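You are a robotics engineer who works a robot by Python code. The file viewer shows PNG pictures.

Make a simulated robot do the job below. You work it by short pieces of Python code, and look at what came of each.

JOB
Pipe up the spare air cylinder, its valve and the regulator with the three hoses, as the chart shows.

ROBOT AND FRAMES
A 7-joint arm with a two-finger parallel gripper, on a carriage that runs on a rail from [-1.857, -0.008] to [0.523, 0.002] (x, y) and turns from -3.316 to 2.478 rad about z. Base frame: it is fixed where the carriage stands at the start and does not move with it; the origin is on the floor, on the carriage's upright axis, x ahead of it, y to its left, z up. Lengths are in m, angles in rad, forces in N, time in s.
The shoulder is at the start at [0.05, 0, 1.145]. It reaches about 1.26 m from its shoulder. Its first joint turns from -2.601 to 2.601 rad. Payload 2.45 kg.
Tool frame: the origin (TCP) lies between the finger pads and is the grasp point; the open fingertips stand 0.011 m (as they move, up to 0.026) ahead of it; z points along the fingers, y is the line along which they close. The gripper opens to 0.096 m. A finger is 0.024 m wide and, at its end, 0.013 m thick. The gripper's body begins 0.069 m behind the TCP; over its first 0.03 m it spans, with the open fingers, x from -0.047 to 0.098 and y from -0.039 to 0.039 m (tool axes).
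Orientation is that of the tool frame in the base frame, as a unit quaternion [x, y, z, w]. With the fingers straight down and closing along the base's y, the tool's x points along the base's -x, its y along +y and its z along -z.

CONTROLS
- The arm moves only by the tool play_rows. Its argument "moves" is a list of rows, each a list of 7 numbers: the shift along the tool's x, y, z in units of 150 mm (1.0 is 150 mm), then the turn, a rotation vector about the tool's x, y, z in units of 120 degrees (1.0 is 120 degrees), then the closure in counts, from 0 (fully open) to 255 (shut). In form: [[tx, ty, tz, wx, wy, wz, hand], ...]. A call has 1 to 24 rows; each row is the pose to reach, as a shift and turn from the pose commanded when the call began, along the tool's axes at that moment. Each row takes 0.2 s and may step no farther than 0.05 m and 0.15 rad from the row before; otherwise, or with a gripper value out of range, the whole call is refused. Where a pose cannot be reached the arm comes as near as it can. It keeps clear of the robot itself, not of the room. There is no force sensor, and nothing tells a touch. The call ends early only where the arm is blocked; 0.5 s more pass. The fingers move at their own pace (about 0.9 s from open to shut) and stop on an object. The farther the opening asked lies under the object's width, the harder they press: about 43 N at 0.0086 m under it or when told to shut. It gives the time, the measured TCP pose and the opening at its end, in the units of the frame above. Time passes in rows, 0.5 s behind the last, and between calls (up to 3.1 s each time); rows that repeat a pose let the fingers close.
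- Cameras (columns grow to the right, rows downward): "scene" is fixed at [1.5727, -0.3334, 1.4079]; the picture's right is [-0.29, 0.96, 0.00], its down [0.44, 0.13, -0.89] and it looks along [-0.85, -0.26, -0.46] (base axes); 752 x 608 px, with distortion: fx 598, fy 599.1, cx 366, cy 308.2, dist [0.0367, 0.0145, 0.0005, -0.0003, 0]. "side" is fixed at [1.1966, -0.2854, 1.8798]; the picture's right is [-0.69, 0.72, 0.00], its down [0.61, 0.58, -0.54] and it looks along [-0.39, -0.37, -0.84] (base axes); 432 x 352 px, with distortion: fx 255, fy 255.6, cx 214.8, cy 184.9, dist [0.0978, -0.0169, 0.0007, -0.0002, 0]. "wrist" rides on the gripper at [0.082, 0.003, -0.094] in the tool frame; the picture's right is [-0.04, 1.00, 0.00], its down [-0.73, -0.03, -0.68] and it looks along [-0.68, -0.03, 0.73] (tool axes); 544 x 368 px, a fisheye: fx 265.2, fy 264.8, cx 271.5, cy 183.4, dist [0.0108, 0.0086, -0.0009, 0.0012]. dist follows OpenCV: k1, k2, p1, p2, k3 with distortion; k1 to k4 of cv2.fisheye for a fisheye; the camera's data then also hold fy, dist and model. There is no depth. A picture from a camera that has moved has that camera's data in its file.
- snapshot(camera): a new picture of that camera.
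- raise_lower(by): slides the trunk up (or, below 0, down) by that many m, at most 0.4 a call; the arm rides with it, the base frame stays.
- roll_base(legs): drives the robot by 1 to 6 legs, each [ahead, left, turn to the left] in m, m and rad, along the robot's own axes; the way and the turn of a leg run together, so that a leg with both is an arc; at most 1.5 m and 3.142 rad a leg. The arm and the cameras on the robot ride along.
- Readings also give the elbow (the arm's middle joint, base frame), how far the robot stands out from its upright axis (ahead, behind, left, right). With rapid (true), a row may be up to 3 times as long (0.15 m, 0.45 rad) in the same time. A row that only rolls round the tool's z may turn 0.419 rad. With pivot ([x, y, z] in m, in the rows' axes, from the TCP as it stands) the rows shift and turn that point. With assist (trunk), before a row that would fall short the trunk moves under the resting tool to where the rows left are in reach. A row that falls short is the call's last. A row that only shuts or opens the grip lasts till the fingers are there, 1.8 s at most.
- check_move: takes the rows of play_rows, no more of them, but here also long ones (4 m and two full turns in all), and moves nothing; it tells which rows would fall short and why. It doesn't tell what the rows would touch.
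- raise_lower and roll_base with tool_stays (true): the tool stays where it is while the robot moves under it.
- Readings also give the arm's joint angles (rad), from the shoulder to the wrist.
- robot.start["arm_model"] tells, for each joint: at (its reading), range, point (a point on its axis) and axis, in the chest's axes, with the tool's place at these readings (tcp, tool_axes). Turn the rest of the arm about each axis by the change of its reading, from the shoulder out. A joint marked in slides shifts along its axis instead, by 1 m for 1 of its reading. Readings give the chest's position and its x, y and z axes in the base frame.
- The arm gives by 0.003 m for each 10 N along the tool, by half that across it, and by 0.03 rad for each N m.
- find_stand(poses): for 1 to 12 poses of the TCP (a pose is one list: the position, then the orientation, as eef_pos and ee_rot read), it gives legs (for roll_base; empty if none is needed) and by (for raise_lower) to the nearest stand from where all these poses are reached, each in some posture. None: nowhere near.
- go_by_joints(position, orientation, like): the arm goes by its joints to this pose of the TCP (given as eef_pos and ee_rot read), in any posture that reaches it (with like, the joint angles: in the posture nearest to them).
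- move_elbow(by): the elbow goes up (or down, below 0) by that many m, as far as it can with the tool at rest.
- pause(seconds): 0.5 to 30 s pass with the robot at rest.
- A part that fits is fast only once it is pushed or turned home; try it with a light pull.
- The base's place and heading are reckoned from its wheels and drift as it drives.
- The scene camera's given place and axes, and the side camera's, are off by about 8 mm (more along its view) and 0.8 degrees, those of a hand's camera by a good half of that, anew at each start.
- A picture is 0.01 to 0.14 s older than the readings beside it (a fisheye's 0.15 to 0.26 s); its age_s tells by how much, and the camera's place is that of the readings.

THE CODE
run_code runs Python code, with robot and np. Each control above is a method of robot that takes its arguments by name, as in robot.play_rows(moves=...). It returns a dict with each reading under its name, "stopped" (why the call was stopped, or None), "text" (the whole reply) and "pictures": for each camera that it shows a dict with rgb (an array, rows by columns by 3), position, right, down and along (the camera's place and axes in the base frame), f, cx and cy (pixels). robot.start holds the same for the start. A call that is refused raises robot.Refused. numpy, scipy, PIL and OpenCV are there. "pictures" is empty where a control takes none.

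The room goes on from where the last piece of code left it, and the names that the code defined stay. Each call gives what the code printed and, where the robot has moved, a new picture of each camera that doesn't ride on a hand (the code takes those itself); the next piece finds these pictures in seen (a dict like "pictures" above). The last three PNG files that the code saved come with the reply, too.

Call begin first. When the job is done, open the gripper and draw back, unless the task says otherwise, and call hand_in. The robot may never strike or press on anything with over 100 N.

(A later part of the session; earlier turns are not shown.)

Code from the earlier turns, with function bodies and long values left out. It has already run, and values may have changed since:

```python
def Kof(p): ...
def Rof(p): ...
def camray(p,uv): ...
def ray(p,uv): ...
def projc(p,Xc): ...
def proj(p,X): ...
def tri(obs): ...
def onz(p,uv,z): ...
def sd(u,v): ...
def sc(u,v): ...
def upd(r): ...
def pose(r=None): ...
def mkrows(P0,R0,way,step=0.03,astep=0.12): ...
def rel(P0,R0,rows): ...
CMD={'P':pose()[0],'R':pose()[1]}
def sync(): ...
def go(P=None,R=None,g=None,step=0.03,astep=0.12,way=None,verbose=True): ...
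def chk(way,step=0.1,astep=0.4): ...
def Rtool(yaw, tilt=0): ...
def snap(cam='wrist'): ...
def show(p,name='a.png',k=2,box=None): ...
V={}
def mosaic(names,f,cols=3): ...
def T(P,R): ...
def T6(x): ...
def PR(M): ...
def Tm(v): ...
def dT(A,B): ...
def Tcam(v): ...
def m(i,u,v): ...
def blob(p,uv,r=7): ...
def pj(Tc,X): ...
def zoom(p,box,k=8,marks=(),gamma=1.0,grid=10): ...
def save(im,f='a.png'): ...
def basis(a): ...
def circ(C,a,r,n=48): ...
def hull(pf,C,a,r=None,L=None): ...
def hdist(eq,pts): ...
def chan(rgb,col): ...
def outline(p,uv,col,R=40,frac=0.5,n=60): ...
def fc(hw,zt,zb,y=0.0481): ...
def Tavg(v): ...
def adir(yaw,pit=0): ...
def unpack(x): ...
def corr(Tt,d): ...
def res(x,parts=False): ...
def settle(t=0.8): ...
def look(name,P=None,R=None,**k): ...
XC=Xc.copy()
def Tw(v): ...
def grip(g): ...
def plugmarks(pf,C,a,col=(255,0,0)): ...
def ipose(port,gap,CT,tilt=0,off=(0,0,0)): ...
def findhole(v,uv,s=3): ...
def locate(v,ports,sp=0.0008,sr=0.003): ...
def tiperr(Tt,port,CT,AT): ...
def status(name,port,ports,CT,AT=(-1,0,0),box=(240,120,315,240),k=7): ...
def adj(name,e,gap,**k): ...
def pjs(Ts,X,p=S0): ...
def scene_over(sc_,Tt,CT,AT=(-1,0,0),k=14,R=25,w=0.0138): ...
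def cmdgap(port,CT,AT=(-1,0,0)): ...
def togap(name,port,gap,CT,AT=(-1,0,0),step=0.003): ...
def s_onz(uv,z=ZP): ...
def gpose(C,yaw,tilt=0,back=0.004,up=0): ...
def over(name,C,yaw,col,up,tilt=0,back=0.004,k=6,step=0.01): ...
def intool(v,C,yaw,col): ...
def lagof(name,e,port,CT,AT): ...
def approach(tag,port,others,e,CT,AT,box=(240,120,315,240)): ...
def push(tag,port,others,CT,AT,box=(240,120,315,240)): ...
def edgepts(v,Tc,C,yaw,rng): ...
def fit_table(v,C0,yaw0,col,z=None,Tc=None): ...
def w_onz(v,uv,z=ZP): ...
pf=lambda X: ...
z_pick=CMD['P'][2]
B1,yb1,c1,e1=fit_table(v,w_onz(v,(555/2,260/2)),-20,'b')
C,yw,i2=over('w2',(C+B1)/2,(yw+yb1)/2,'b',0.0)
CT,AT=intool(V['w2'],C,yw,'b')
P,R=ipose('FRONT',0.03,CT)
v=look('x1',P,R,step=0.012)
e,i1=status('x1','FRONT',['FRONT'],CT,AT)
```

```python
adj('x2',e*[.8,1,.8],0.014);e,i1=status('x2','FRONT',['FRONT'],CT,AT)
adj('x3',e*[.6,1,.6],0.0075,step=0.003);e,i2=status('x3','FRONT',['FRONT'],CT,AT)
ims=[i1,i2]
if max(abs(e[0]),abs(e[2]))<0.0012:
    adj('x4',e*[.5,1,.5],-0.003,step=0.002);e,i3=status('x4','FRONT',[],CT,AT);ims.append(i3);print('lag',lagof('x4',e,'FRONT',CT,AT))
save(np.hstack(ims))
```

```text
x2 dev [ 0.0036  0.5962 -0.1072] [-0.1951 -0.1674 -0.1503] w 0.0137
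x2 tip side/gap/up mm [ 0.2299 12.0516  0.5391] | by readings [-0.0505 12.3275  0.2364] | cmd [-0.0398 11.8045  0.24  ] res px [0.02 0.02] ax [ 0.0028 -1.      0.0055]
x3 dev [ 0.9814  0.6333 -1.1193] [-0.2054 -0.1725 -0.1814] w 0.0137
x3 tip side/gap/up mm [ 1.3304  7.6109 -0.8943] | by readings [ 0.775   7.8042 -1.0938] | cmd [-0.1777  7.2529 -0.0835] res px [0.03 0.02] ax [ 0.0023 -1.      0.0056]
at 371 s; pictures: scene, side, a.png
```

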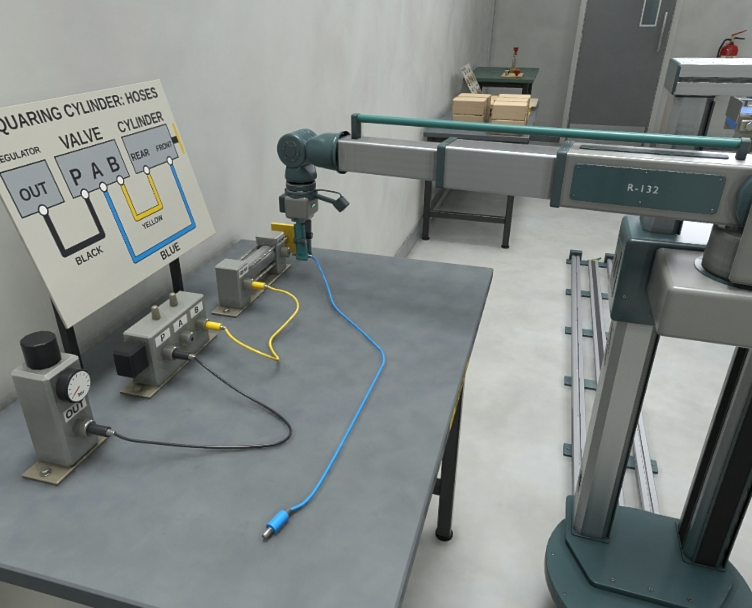

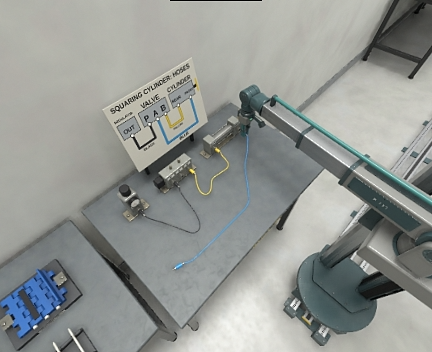

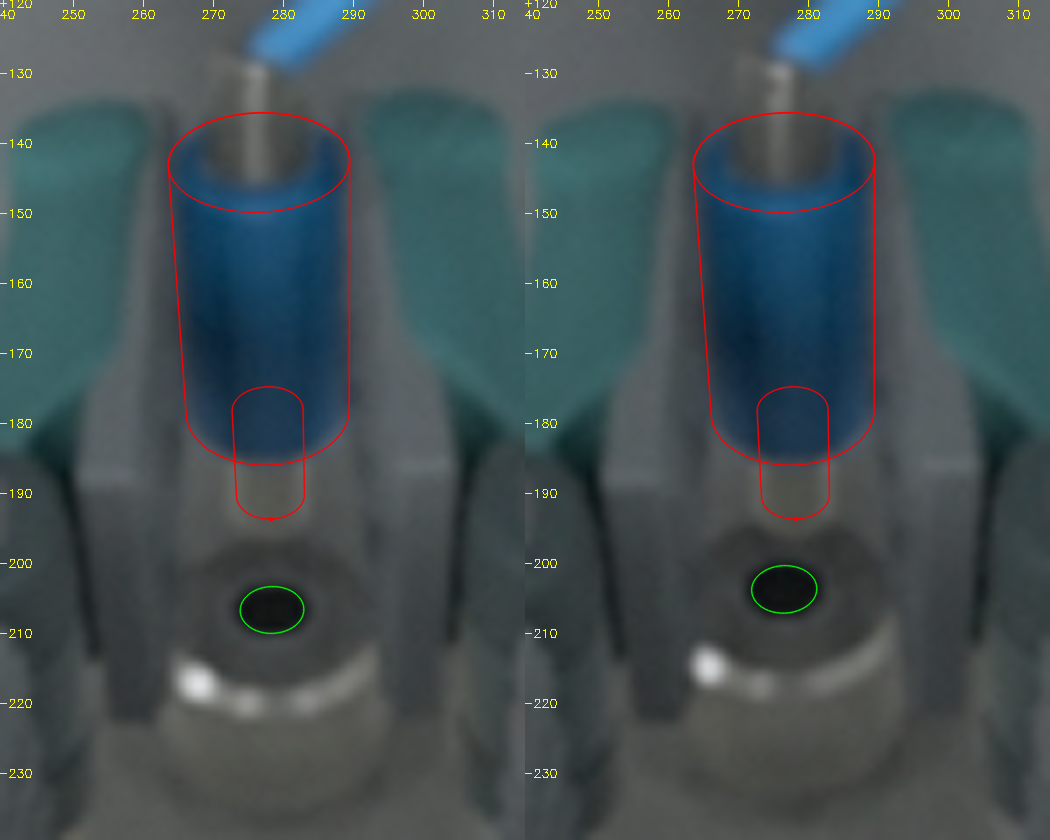

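```python
adj('x4',e*[.55,1,.5],0.005,step=0.002);e,i1=status('x4','FRONT',['FRONT'],CT,AT)
adj('x5',e*[.4,1,.4],-0.0035,step=0.002);e,i2=status('x5','FRONT',[],CT,AT);print('lag',lagof('x5',e,'FRONT',CT,AT))
save(np.hstack([i1,i2]))
```

```text
x4 dev [ 0.1849 -0.2698 -0.857 ] [-0.2472 -0.1897 -0.1759] w 0.0137
x4 tip side/gap/up mm [-0.9     4.2383 -0.3204] | by readings [-0.7488  4.2787 -0.3621] | cmd [-0.9095  4.642   0.3637] res px [-0.01  0.  ] ax [ 0.0021 -1.      0.0062]
x5 dev [0.7871 1.4096 0.5269] [-0.1064 -0.248  -0.1008] w 0.0137
x5 tip side/gap/up mm [ 0.2841 -1.7312  1.0758] | by readings [ 0.2841 -1.7312  1.0758] | cmd [-0.5495 -3.0964  0.4919] res px [] ax [ 0.0035 -1.      0.0037]
lag 0.0013651770228560506
at 374 s; pictures: scene, side, a.png
```

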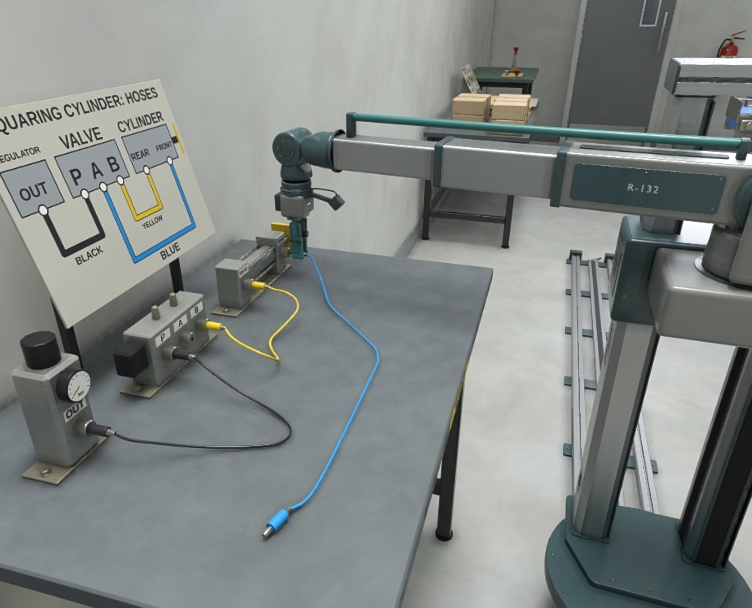

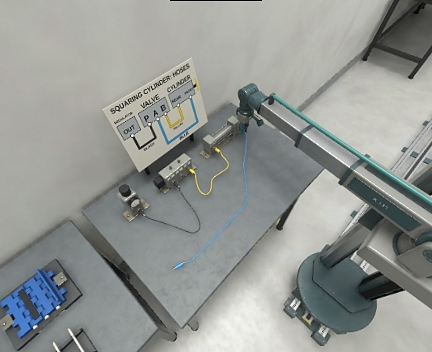

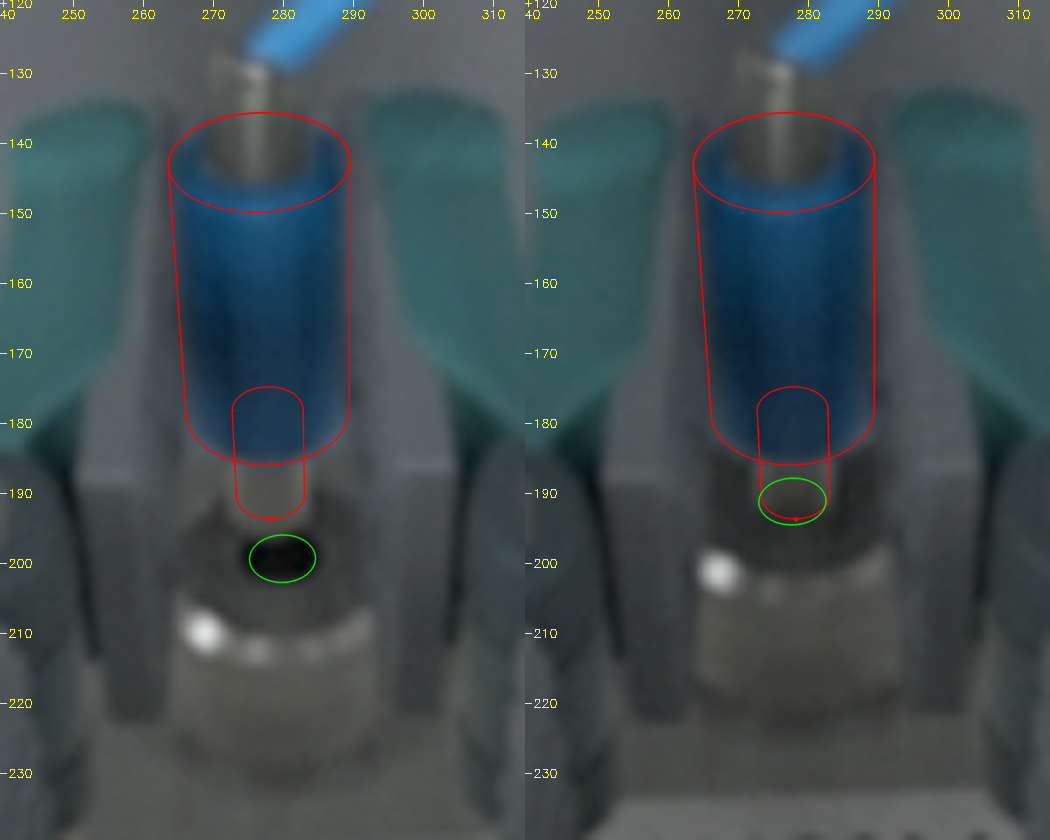

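```python
home,e=push('x6','FRONT',[],CT,AT)
```

```text
x60 dev [ 0.3602  2.506  -0.9445] [ 0.061  -0.1822 -0.1673] w 0.0137
x60 tip side/gap/up mm [-0.1962 -5.4735 -0.4844] | by readings [-0.1962 -5.4735 -0.4844] | cmd [-0.5495 -8.      0.4919] res px [] ax [ 0.0023 -1.      0.0008]
   lag 2.5
x61 dev [0.8543 3.577  0.3108] [ 0.3581 -0.1374 -0.28  ] w 0.0137
x61 tip side/gap/up mm [ 0.2283 -8.2931  0.6143] | by readings [ 0.2283 -8.2931  0.6143] | cmd [ -0.5495 -12.       0.4919] res px [] ax [ 0.0004 -1.     -0.0044]
   lag 3.7
x62 dev [0.4906 6.345  0.6553] [ 0.5127 -0.2449 -0.1988] w 0.0137
x62 tip side/gap/up mm [-0.0371 -8.4652  0.878 ] | by readings [-0.0371 -8.4652  0.878 ] | cmd [ -0.5495 -15.       0.4919] res px [] ax [ 0.0018 -1.     -0.0071]
   lag 6.5
x63 dev [0.1115 4.5461 0.2234] [ 0.5346  0.122  -0.1222] w 0.0137
x63 tip side/gap/up mm [ -0.5233 -12.7531   0.4337] | by readings [ -0.5233 -12.7531   0.4337] | cmd [ -0.5495 -17.5      0.4919] res px [] ax [ 0.0031 -1.     -0.0075]
   lag 4.7
x64 dev [ 0.6674  5.7405 -0.2042] [ 0.713   0.1351 -0.1552] w 0.0137
x64 tip side/gap/up mm [  0.0168 -13.4937  -0.0873] | by readings [  0.0168 -13.4937  -0.0873] | cmd [ -0.5495 -19.5      0.4919] res px [] ax [ 0.0025 -0.9999 -0.0106]
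   lag 6.0
x65 dev [ 0.6631  7.1634 -0.2171] [ 0.7978  0.1786 -0.1897] w 0.0137
x65 tip side/gap/up mm [ -0.0144 -13.5383  -0.1447] | by readings [ -0.0144 -13.5383  -0.1447] | cmd [ -0.5495 -21.       0.4919] res px [] ax [ 0.0019 -0.9999 -0.0121]
   lag 7.5
x6n dev [ 0.5058  0.5275 -0.2688] [ 0.0824  0.1364 -0.1127] w 0.0137
x6n tip side/gap/up mm [ -0.1513 -12.9822   0.1793] | by readings [ -0.1513 -12.9822   0.1793] | cmd [ -0.5495 -13.5383   0.4919] res px [] ax [ 0.0033 -1.      0.0004]
x6p dev [-0.0243 -2.5827 -0.098 ] [-0.3105  0.0379 -0.0297] w 0.0137
x6p tip side/gap/up mm [ -0.6178 -13.2364   0.558 ] | by readings [ -0.6178 -13.2364   0.558 ] | cmd [ -0.5495 -10.5383   0.4919] res px [] ax [ 0.0047 -1.      0.0073]
HOME -0.013538325694093002 under pull -0.013236432484697164
x6r dev [ 1.0633  0.448  -0.29  ] [0.1365 0.1417 0.0035] w 0.0137
at 387 s; pictures: scene, side, a.png
```

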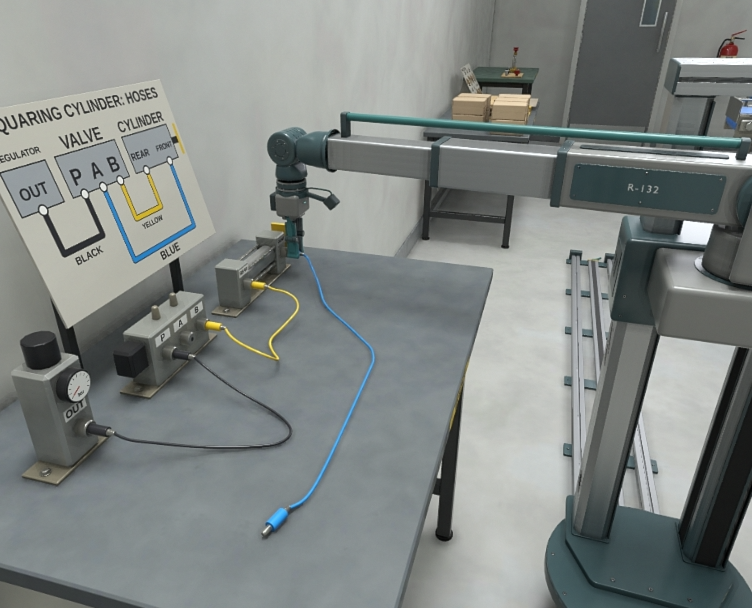

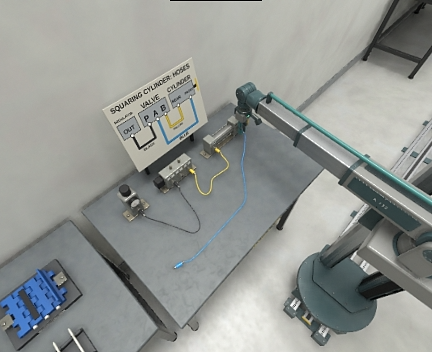

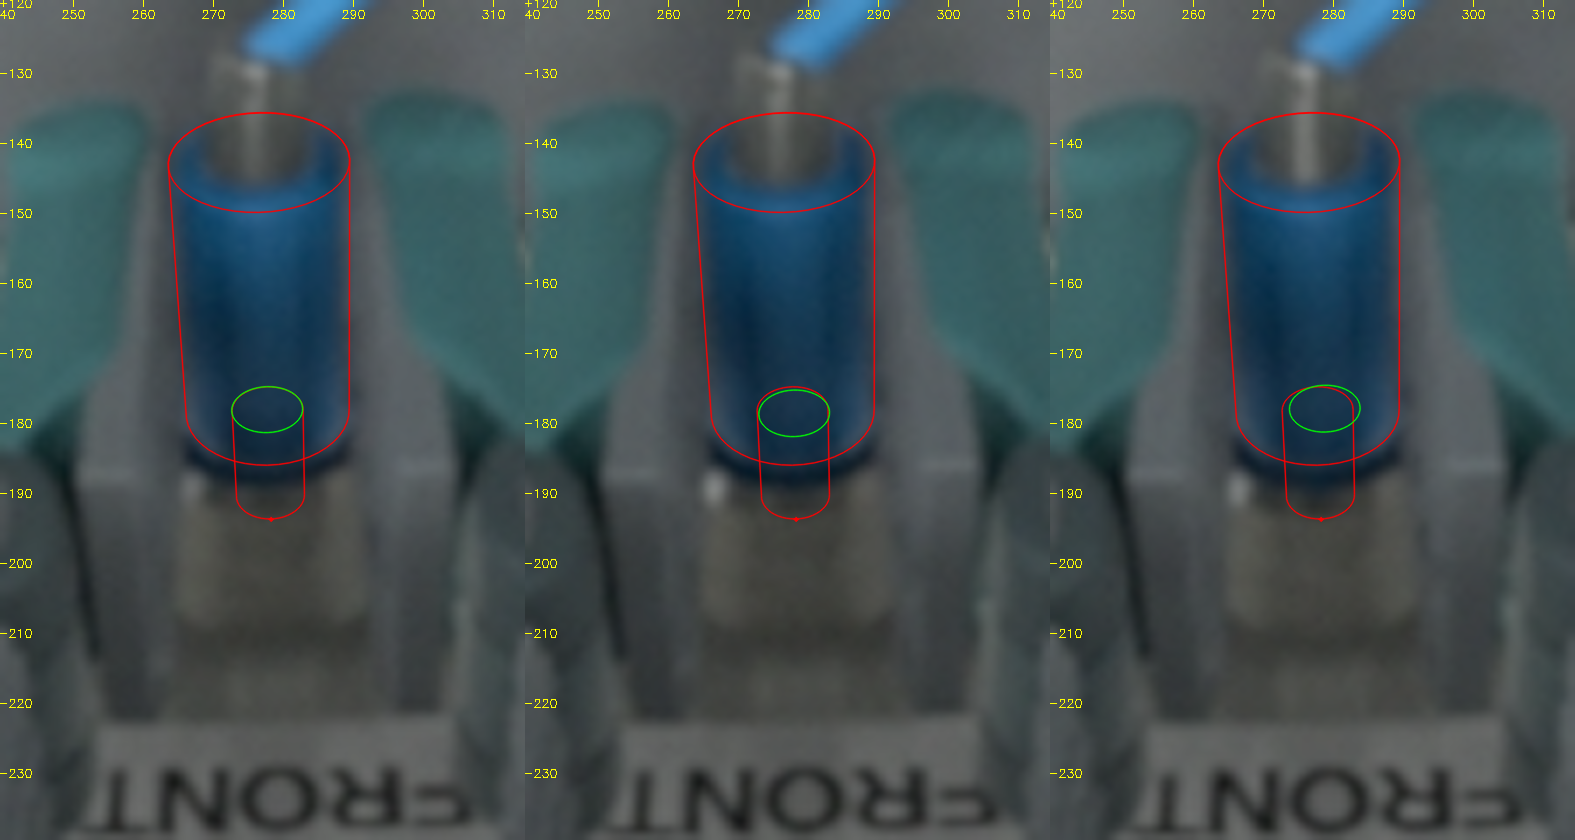

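```python
grip(185)
v=look('x7',CMD['P']+[0,0.002,0.04],step=0.01);show(v,'b.png',2)
B2=s_onz((277,520));a=s_onz((265,536))-s_onz((288,510));yb2=np.degrees(np.arctan2(a[1],a[0]));print(B2,yb2)
go(CMD['P']+[0,0.05,0.02]);go([B2[0],B2[1],0.97],Rtool(yb2))
v=look('z0',[B2[0],B2[1],0.915]);show(v,'c.png',2)
B2,yb2,c2,e2=fit_table(v,B2,yb2,'b');print(B2,yb2,e2)
if e2<1.2:
    C,yw,i1=over('z1',B2,yb2,'b',0.015)
    C,yw,i2=over('z2',(C+B2)/2,(yw+yb2)/2,'b',0.0)
    save(np.hstack([i1,i2]))
```

```text
grip 185 0.0266
x7 dev [-0.2853  1.4925 -0.644 ] [ 0.0698  0.1523 -0.0534] w 0.0266
[ 1.0976 -0.586   0.8546] -12.056750645627929
t 391.9 pos [ 0.4188 -0.7953  0.9844] err mm [ 2.9464  1.7917 -0.3462] rot err deg [-0.0004  0.1621  0.0242] w 0.0266
t 397.1 pos [ 1.1012 -0.5873  0.97  ] err mm [ 3.6279 -1.3062  0.    ] rot err deg [-0.228   0.0241 -0.0033] w 0.0266
z0 dev [ 2.9633 -1.5574 -0.3922] [-0.1329  0.0435 -0.0754] w 0.0266
[ 1.0988 -0.5841  0.8546] -14.307476439137528 0.6837963013626478
z1 dev [ 1.5142 -0.3472 -0.611 ] [-0.091   0.0128  0.0697] w 0.0266
  plug [ 1.0983 -0.5839  0.8546] -14.1 rms 0.72 in tool mm [-1.9105  0.0692 35.9893]
z2 dev [1.1985 1.0658 0.1121] [-0.0985  0.0345  0.0196] w 0.0266
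  plug [ 1.0988 -0.5845  0.8546] -13.7 rms 0.75 in tool mm [-3.485  -1.7994 21.7149]
at 402 s; pictures: scene, side, b.png, c.png, a.png
```

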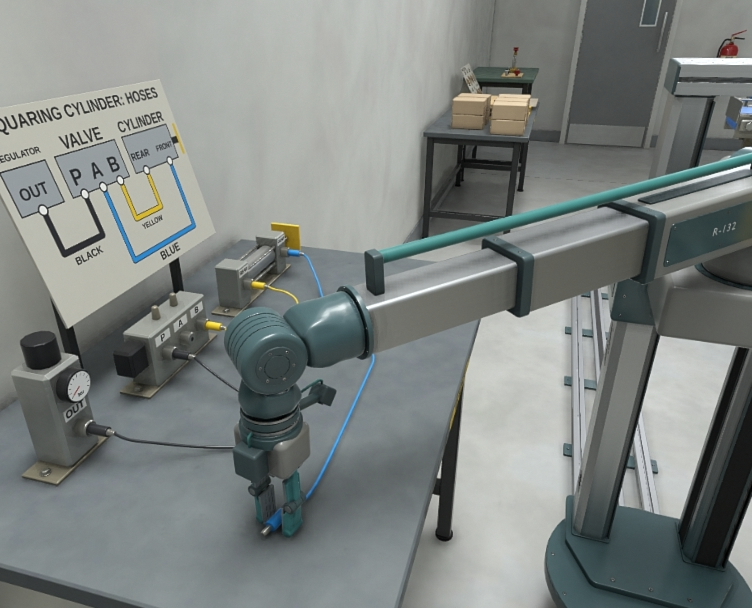

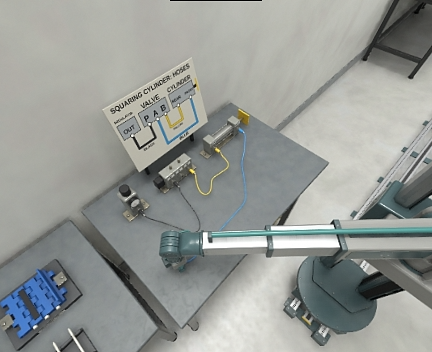

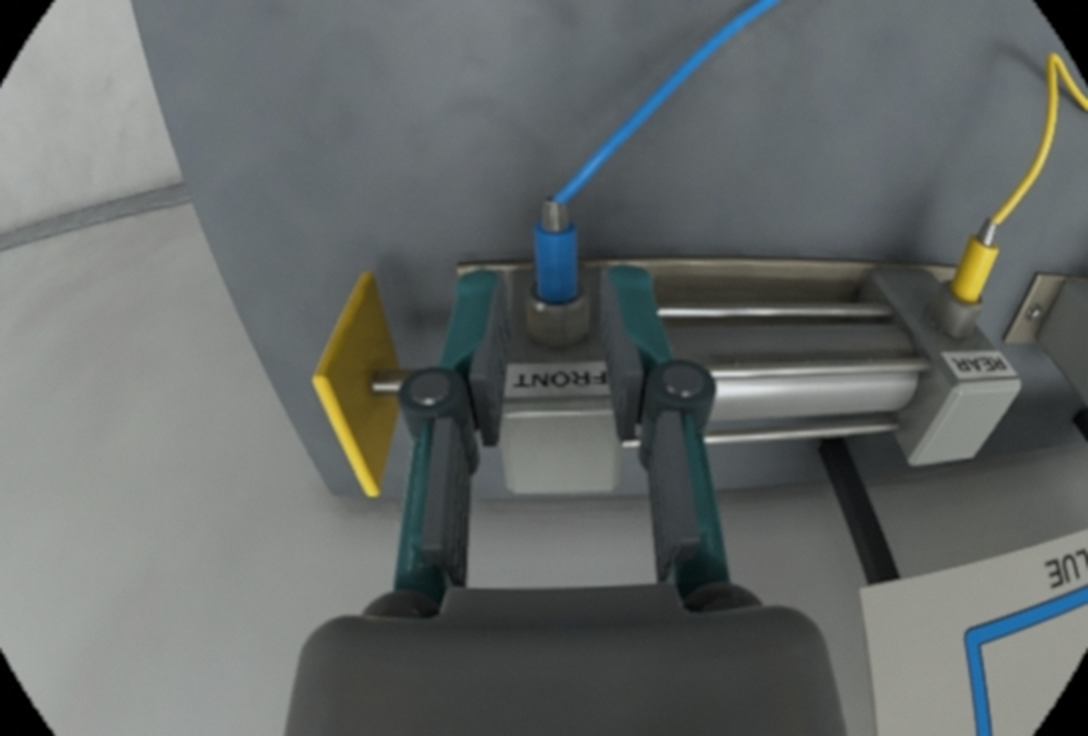

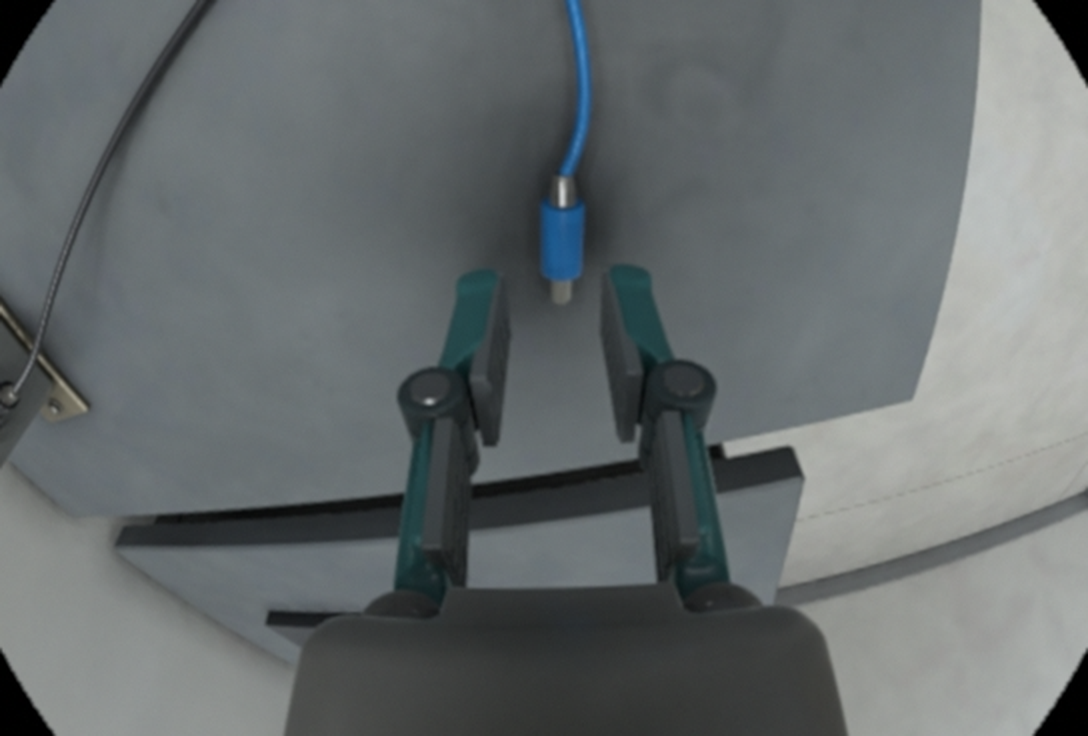

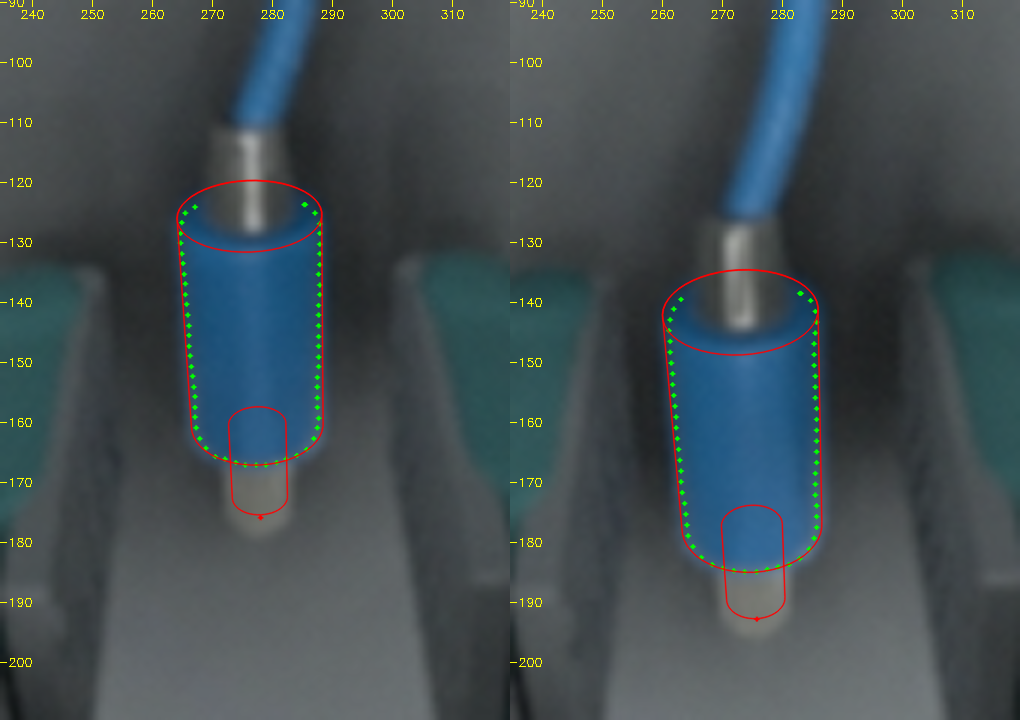

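```python
CT,AT=intool(V['z2'],C,yw,'b');print(CT,AT)
grip(255);look('z3',CMD['P']+[0,0,0.03],step=0.01)
go(way=[([1.07,-0.595,0.95],Rtool(-20),255),([0.97,-0.64,0.96],Rtool(-45),255),([0.86,-0.70,0.96],Rtool(-75),255),([0.822,-0.785,0.95],Rtool(-90),255)],step=0.015)
P,R=ipose('A',0.025,CT)
v=look('a1',P,R,step=0.012);show(v,'b.png',2)
e,i1=status('a1','A',['A'],CT,AT)
save(np.hstack([zoom(V[n],(240,120,315,240),7,plugmarks(lambda X:pj(XC,X),CT,AT),0.75) for n in['z2','z3']]+[i1]))
```

```text
[-0.0035  0.      0.0217] [-1.      0.     -0.0001]
grip 255 0.0136
z3 dev [-0.0007  0.5909 -0.581 ] [-0.123   0.0367  0.0304] w 0.0136
t 411.9 pos [ 0.8225 -0.7839  0.9499] err mm [ 0.5  1.1 -0.1] rot err deg [0.1621 0.1621 0.1621] w 0.0136
a1 dev [ 0.2641 -0.2068 -0.1094] [ 0.1141  0.1823 -0.104 ] w 0.0136
a1 tip side/gap/up mm [-0.3051 24.598   0.1207] | by readings [ 0.1406 24.8355 -0.1663] | cmd [-0.     25.      0.0022] res px [-0.03  0.03] ax [ 0.0031 -1.     -0.0016]
at 414 s; pictures: scene, side, b.png, a.png
```

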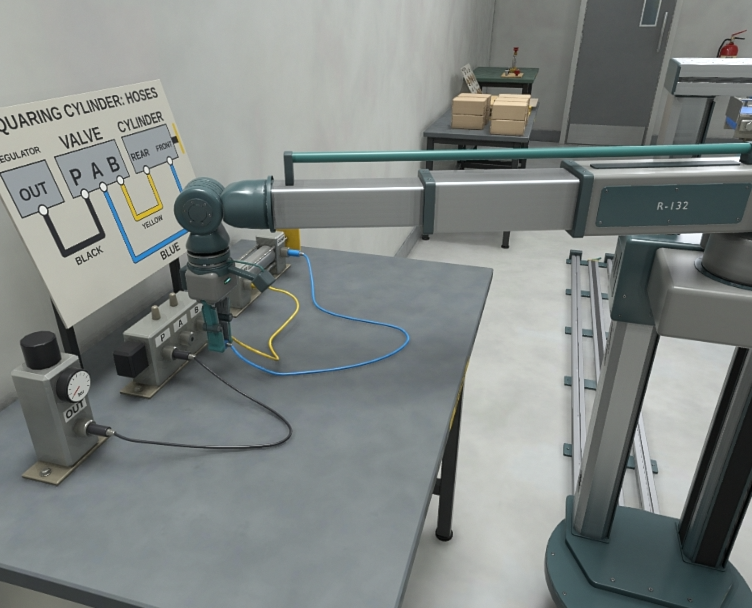

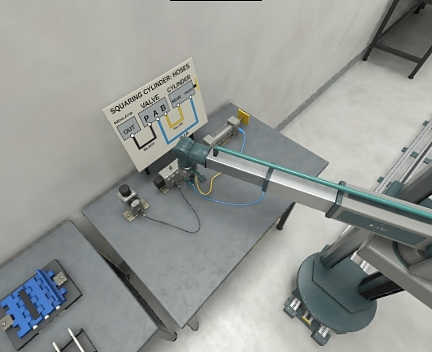

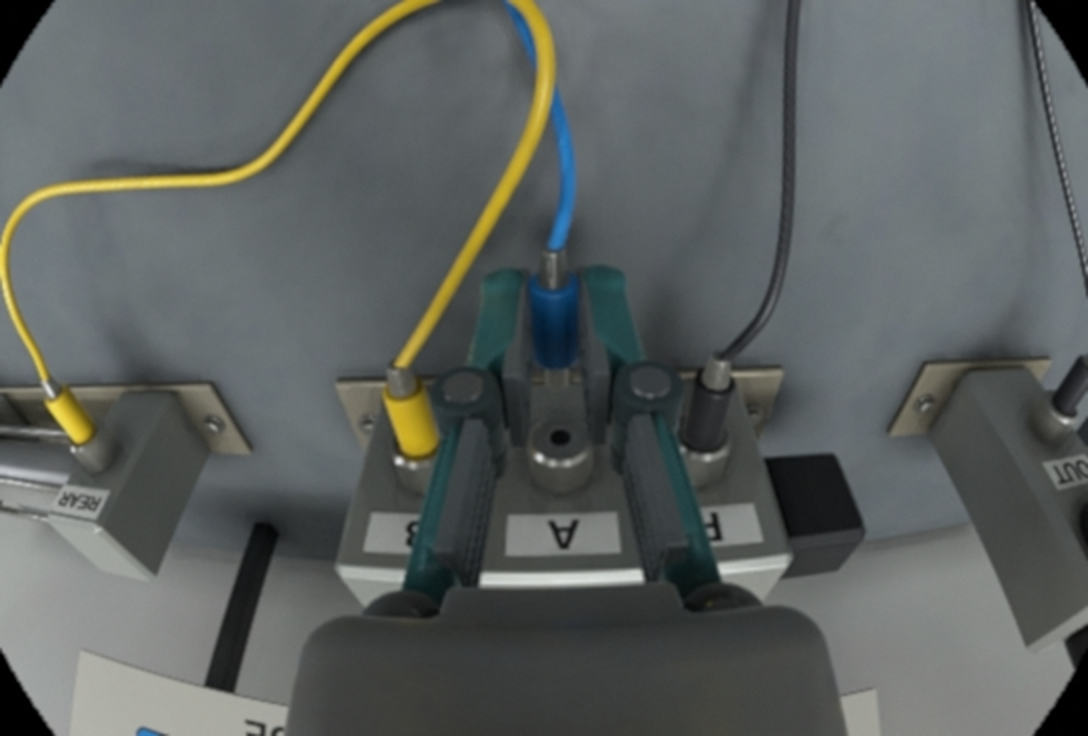

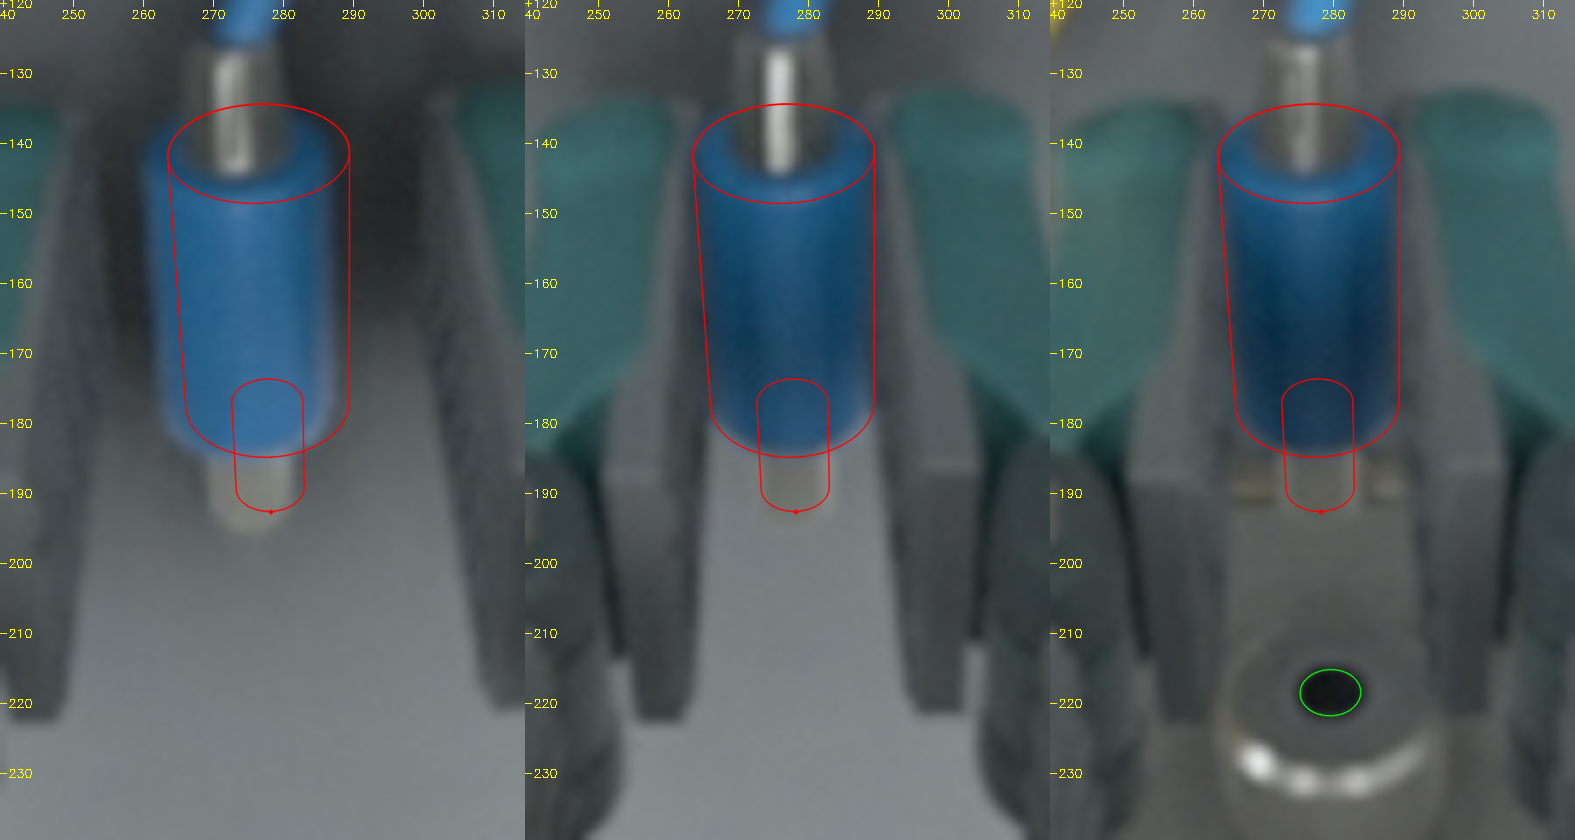

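```python
adj('a2',e*[.5,1,.5],0.007,step=0.004);e,i1=status('a2','A',['A'],CT,AT)
ims=[i1]
if max(abs(e[0]),abs(e[2]))>0.0009:
    adj('a3',e*[.5,1,.5],0.005,step=0.002);e,i2=status('a3','A',['A'],CT,AT);ims.append(i2)
adj('a4',e*[.4,1,.4],-0.0035,step=0.002);e,i3=status('a4','A',[],CT,AT);ims.append(i3);print('lag',lagof('a4',e,'A',CT,AT))
save(np.hstack(ims),'b.png')
if e[1]<-0.0018: home,e=push('a5','A',[],CT,AT)
```

```text
a2 dev [ 1.1642  0.5434 -1.0926] [ 0.1465  0.238  -0.1144] w 0.0136
a2 tip side/gap/up mm [ 1.0056  7.175  -0.3547] | by readings [ 1.1708  7.9954 -1.2265] | cmd [ 0.1525  7.402  -0.0581] res px [-0.01  0.07] ax [ 0.0032 -1.     -0.0019]
a3 dev [ 0.4449  0.3461 -0.6583] [ 0.1024  0.2143 -0.0439] w 0.0136
a3 tip side/gap/up mm [ 0.2592  5.6466 -0.6332] | by readings [-0.0071  5.61   -0.5923] | cmd [-0.3503  5.227   0.1192] res px [ 0.02 -0.  ] ax [ 0.0046 -1.     -0.0017]
a4 dev [ 0.0697  0.3655 -0.021 ] [0.3401 0.0925 0.1198] w 0.0136
a4 tip side/gap/up mm [-0.355  -3.4252  0.1762] | by readings [-0.355  -3.4252  0.1762] | cmd [-0.454  -3.9196  0.3725] res px [] ax [ 0.0073 -1.     -0.0059]
lag 0.0004944282041854558
a50 dev [ 0.2863  1.4662 -0.5284] [0.4144 0.0554 0.0582] w 0.0136
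a50 tip side/gap/up mm [-0.1503 -6.3778 -0.3692] | by readings [-0.1503 -6.3778 -0.3692] | cmd [-0.454  -8.      0.3725] res px [] ax [ 0.0062 -1.     -0.0072]
   lag 1.6
a51 dev [0.4531 3.7545 0.3667] [0.6409 0.0899 0.0944] w 0.0136
a51 tip side/gap/up mm [ 0.0343 -8.0037  0.4097] | by readings [ 0.0343 -8.0037  0.4097] | cmd [ -0.454  -12.       0.3725] res px [] ax [ 0.0069 -0.9999 -0.0111]
   lag 4.0
a52 dev [ 0.7609  6.3531 -0.356 ] [0.9332 0.2034 0.013 ] w 0.0136
a52 tip side/gap/up mm [ 0.271  -8.294  -0.4624] | by readings [ 0.271  -8.294  -0.4624] | cmd [ -0.454  -15.       0.3725] res px [] ax [ 0.0054 -0.9999 -0.0162]
   lag 6.7
a53 dev [1.5435 5.2041 0.8846] [0.8626 0.211  0.0075] w 0.0136
a53 tip side/gap/up mm [  1.0417 -11.9743   0.8142] | by readings [  1.0417 -11.9743   0.8142] | cmd [ -0.454  -17.5      0.3725] res px [] ax [ 0.0053 -0.9999 -0.015 ]
   lag 5.5
a54 dev [ 0.5921  5.6475 -0.41  ] [ 0.8583  0.1971 -0.0021] w 0.0136
a54 tip side/gap/up mm [  0.0931 -13.5276  -0.4782] | by readings [  0.0931 -13.5276  -0.4782] | cmd [ -0.454  -19.5      0.3725] res px [] ax [ 0.0052 -0.9999 -0.0149]
   lag 6.0
a55 dev [ 0.5831  7.1506 -0.2983] [0.9618 0.1604 0.0014] w 0.0136
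a55 tip side/gap/up mm [  0.108  -13.4846  -0.4192] | by readings [  0.108  -13.4846  -0.4192] | cmd [ -0.454  -21.       0.3725] res px [] ax [ 0.0052 -0.9998 -0.0167]
   lag 7.5
a5n dev [ 0.8079  0.1349 -0.556 ] [-0.0142  0.0112  0.0198] w 0.0136
a5n tip side/gap/up mm [  0.3606 -13.3592  -0.1762] | by readings [  0.3606 -13.3592  -0.1762] | cmd [ -0.454  -13.4846   0.3725] res px [] ax [ 0.0056 -1.      0.0003]
a5p dev [ 1.557  -2.7392 -1.1179] [-0.418  -0.1564 -0.0081] w 0.0136
a5p tip side/gap/up mm [  1.1424 -13.3894  -0.5288] | by readings [  1.1424 -13.3894  -0.5288] | cmd [ -0.454  -10.4846   0.3725] res px [] ax [ 0.0051 -1.      0.0074]
HOME -0.013484589618145195 under pull -0.01338940643071166
a5r dev [ 0.973  -0.0152  0.0796] [-0.2703  0.0212 -0.0682] w 0.0136
at 432 s; pictures: scene, side, b.png, a.png
```

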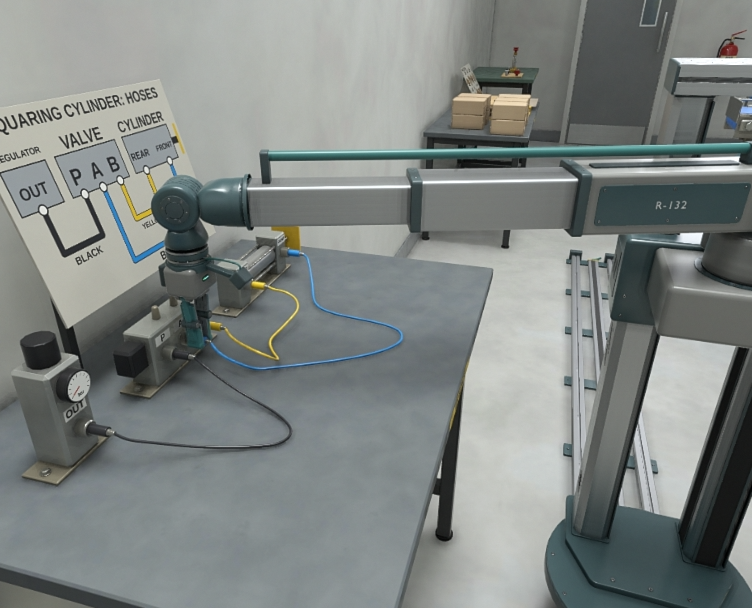

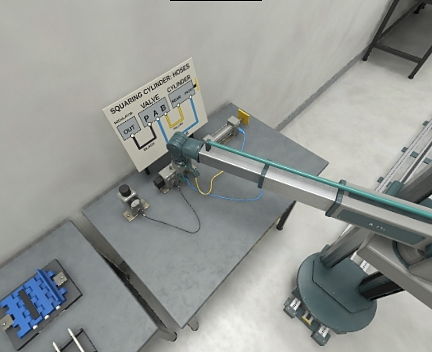

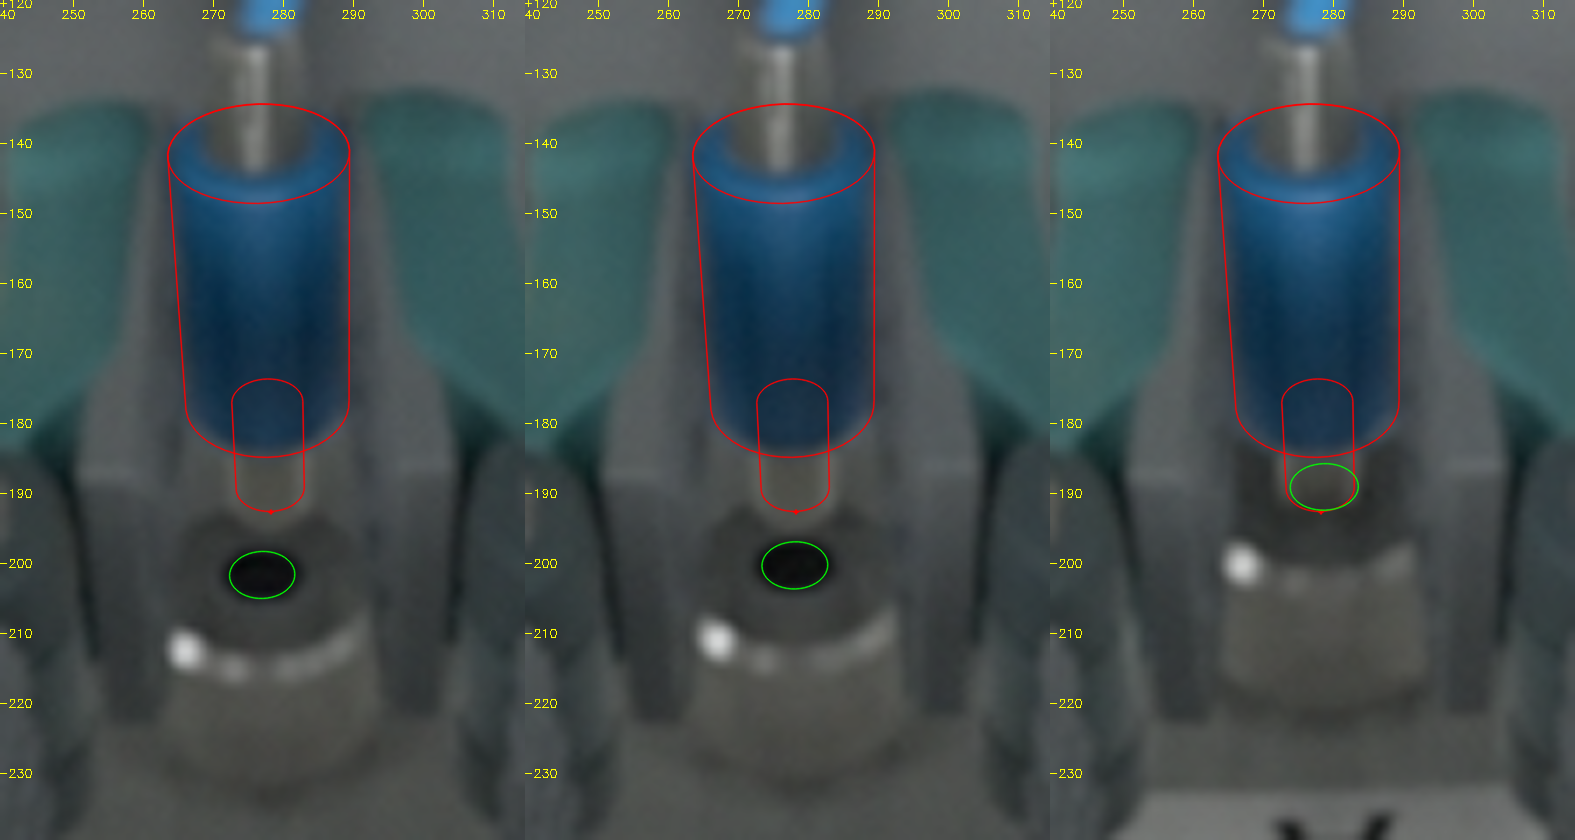

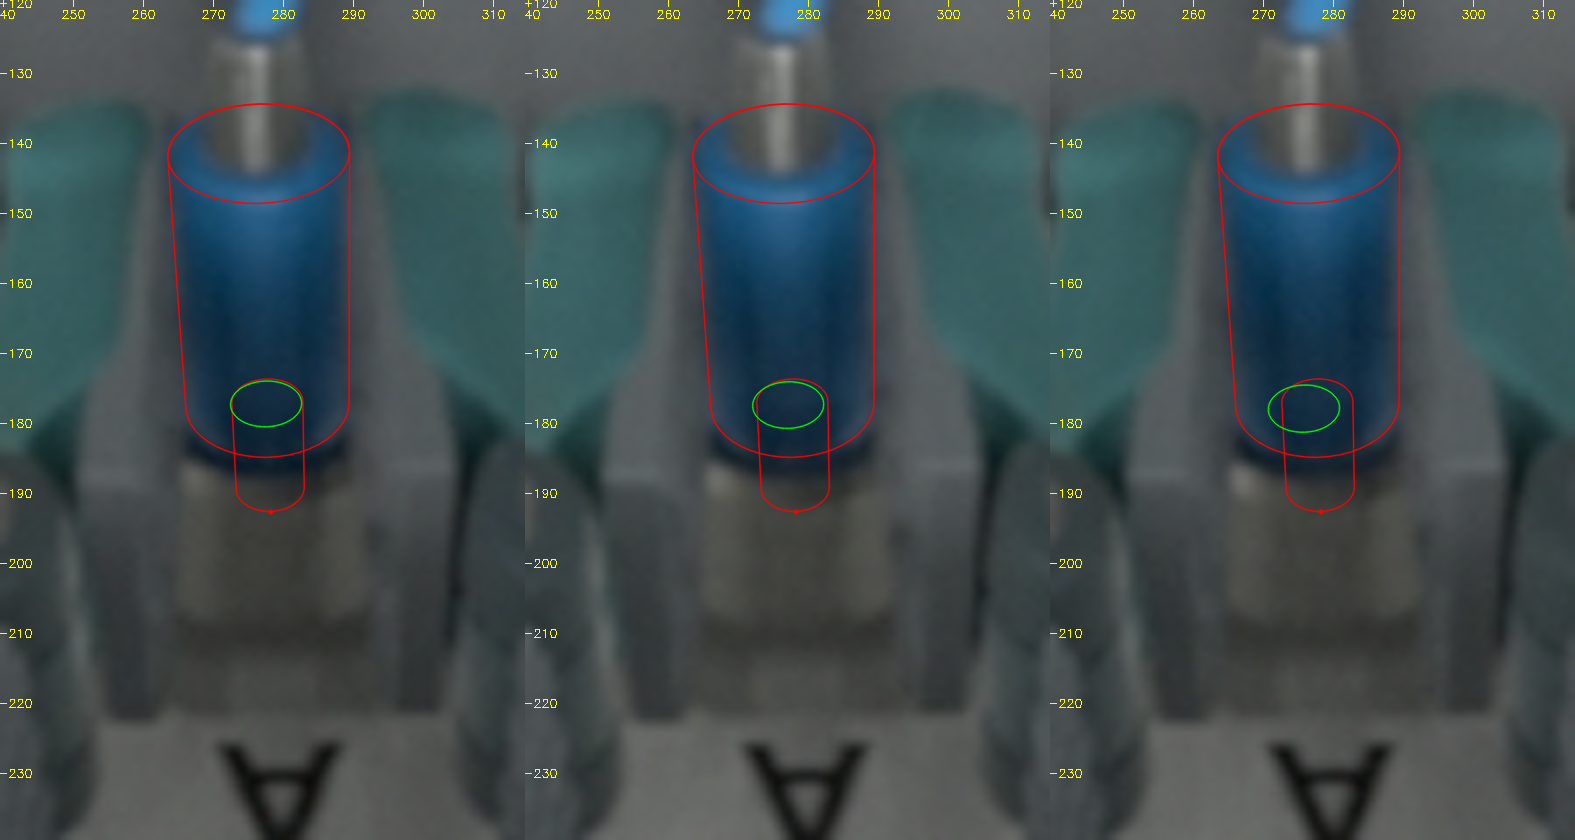

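```python
grip(185)
go(CMD['P']+[0,0.002,0.05],step=0.01)
go([0.82,-0.80,1.02],g=185);grip(0)
v=look('f1',[0.82,-0.80,1.00]);show(v,'a.png',3)
go([0.70,-0.60,1.15]);look('f2',[0.55,-0.55,1.2]);settle(3)
sc_=snap('scene');save(zoom(sc_,(0,70,430,490),3,grid=0),'b.png')
save(zoom(sc_,(60,225,330,455),5,grid=0),'c.png')
```

```text
grip 185 0.0267
t 435.3 pos [ 0.822  -0.8453  0.9763] err mm [1.3378 0.4926 1.6401] rot err deg [-0.3239 -0.0008 -0.057 ] w 0.0267
t 436.3 pos [ 0.8205 -0.7989  1.0188] err mm [ 0.5  1.1 -1.2] rot err deg [-0.3242 -0.0008 -0.1379] w 0.0267
grip 0 0.0956
f1 dev [0.7482 1.0318 0.7526] [-0.2455 -0.0055 -0.0949] w 0.0956
t 441.8 pos [ 0.7001 -0.6009  1.1494] err mm [ 0.1 -0.9 -0.6] rot err deg [-0.4047 -0.082  -0.057 ] w 0.0956
f2 dev [ 3.0782 -1.5115 -2.3521] [-0.8676  0.1595 -0.0264] w 0.0956
at 447 s; pictures: scene, side, a.png, b.png, c.png
```

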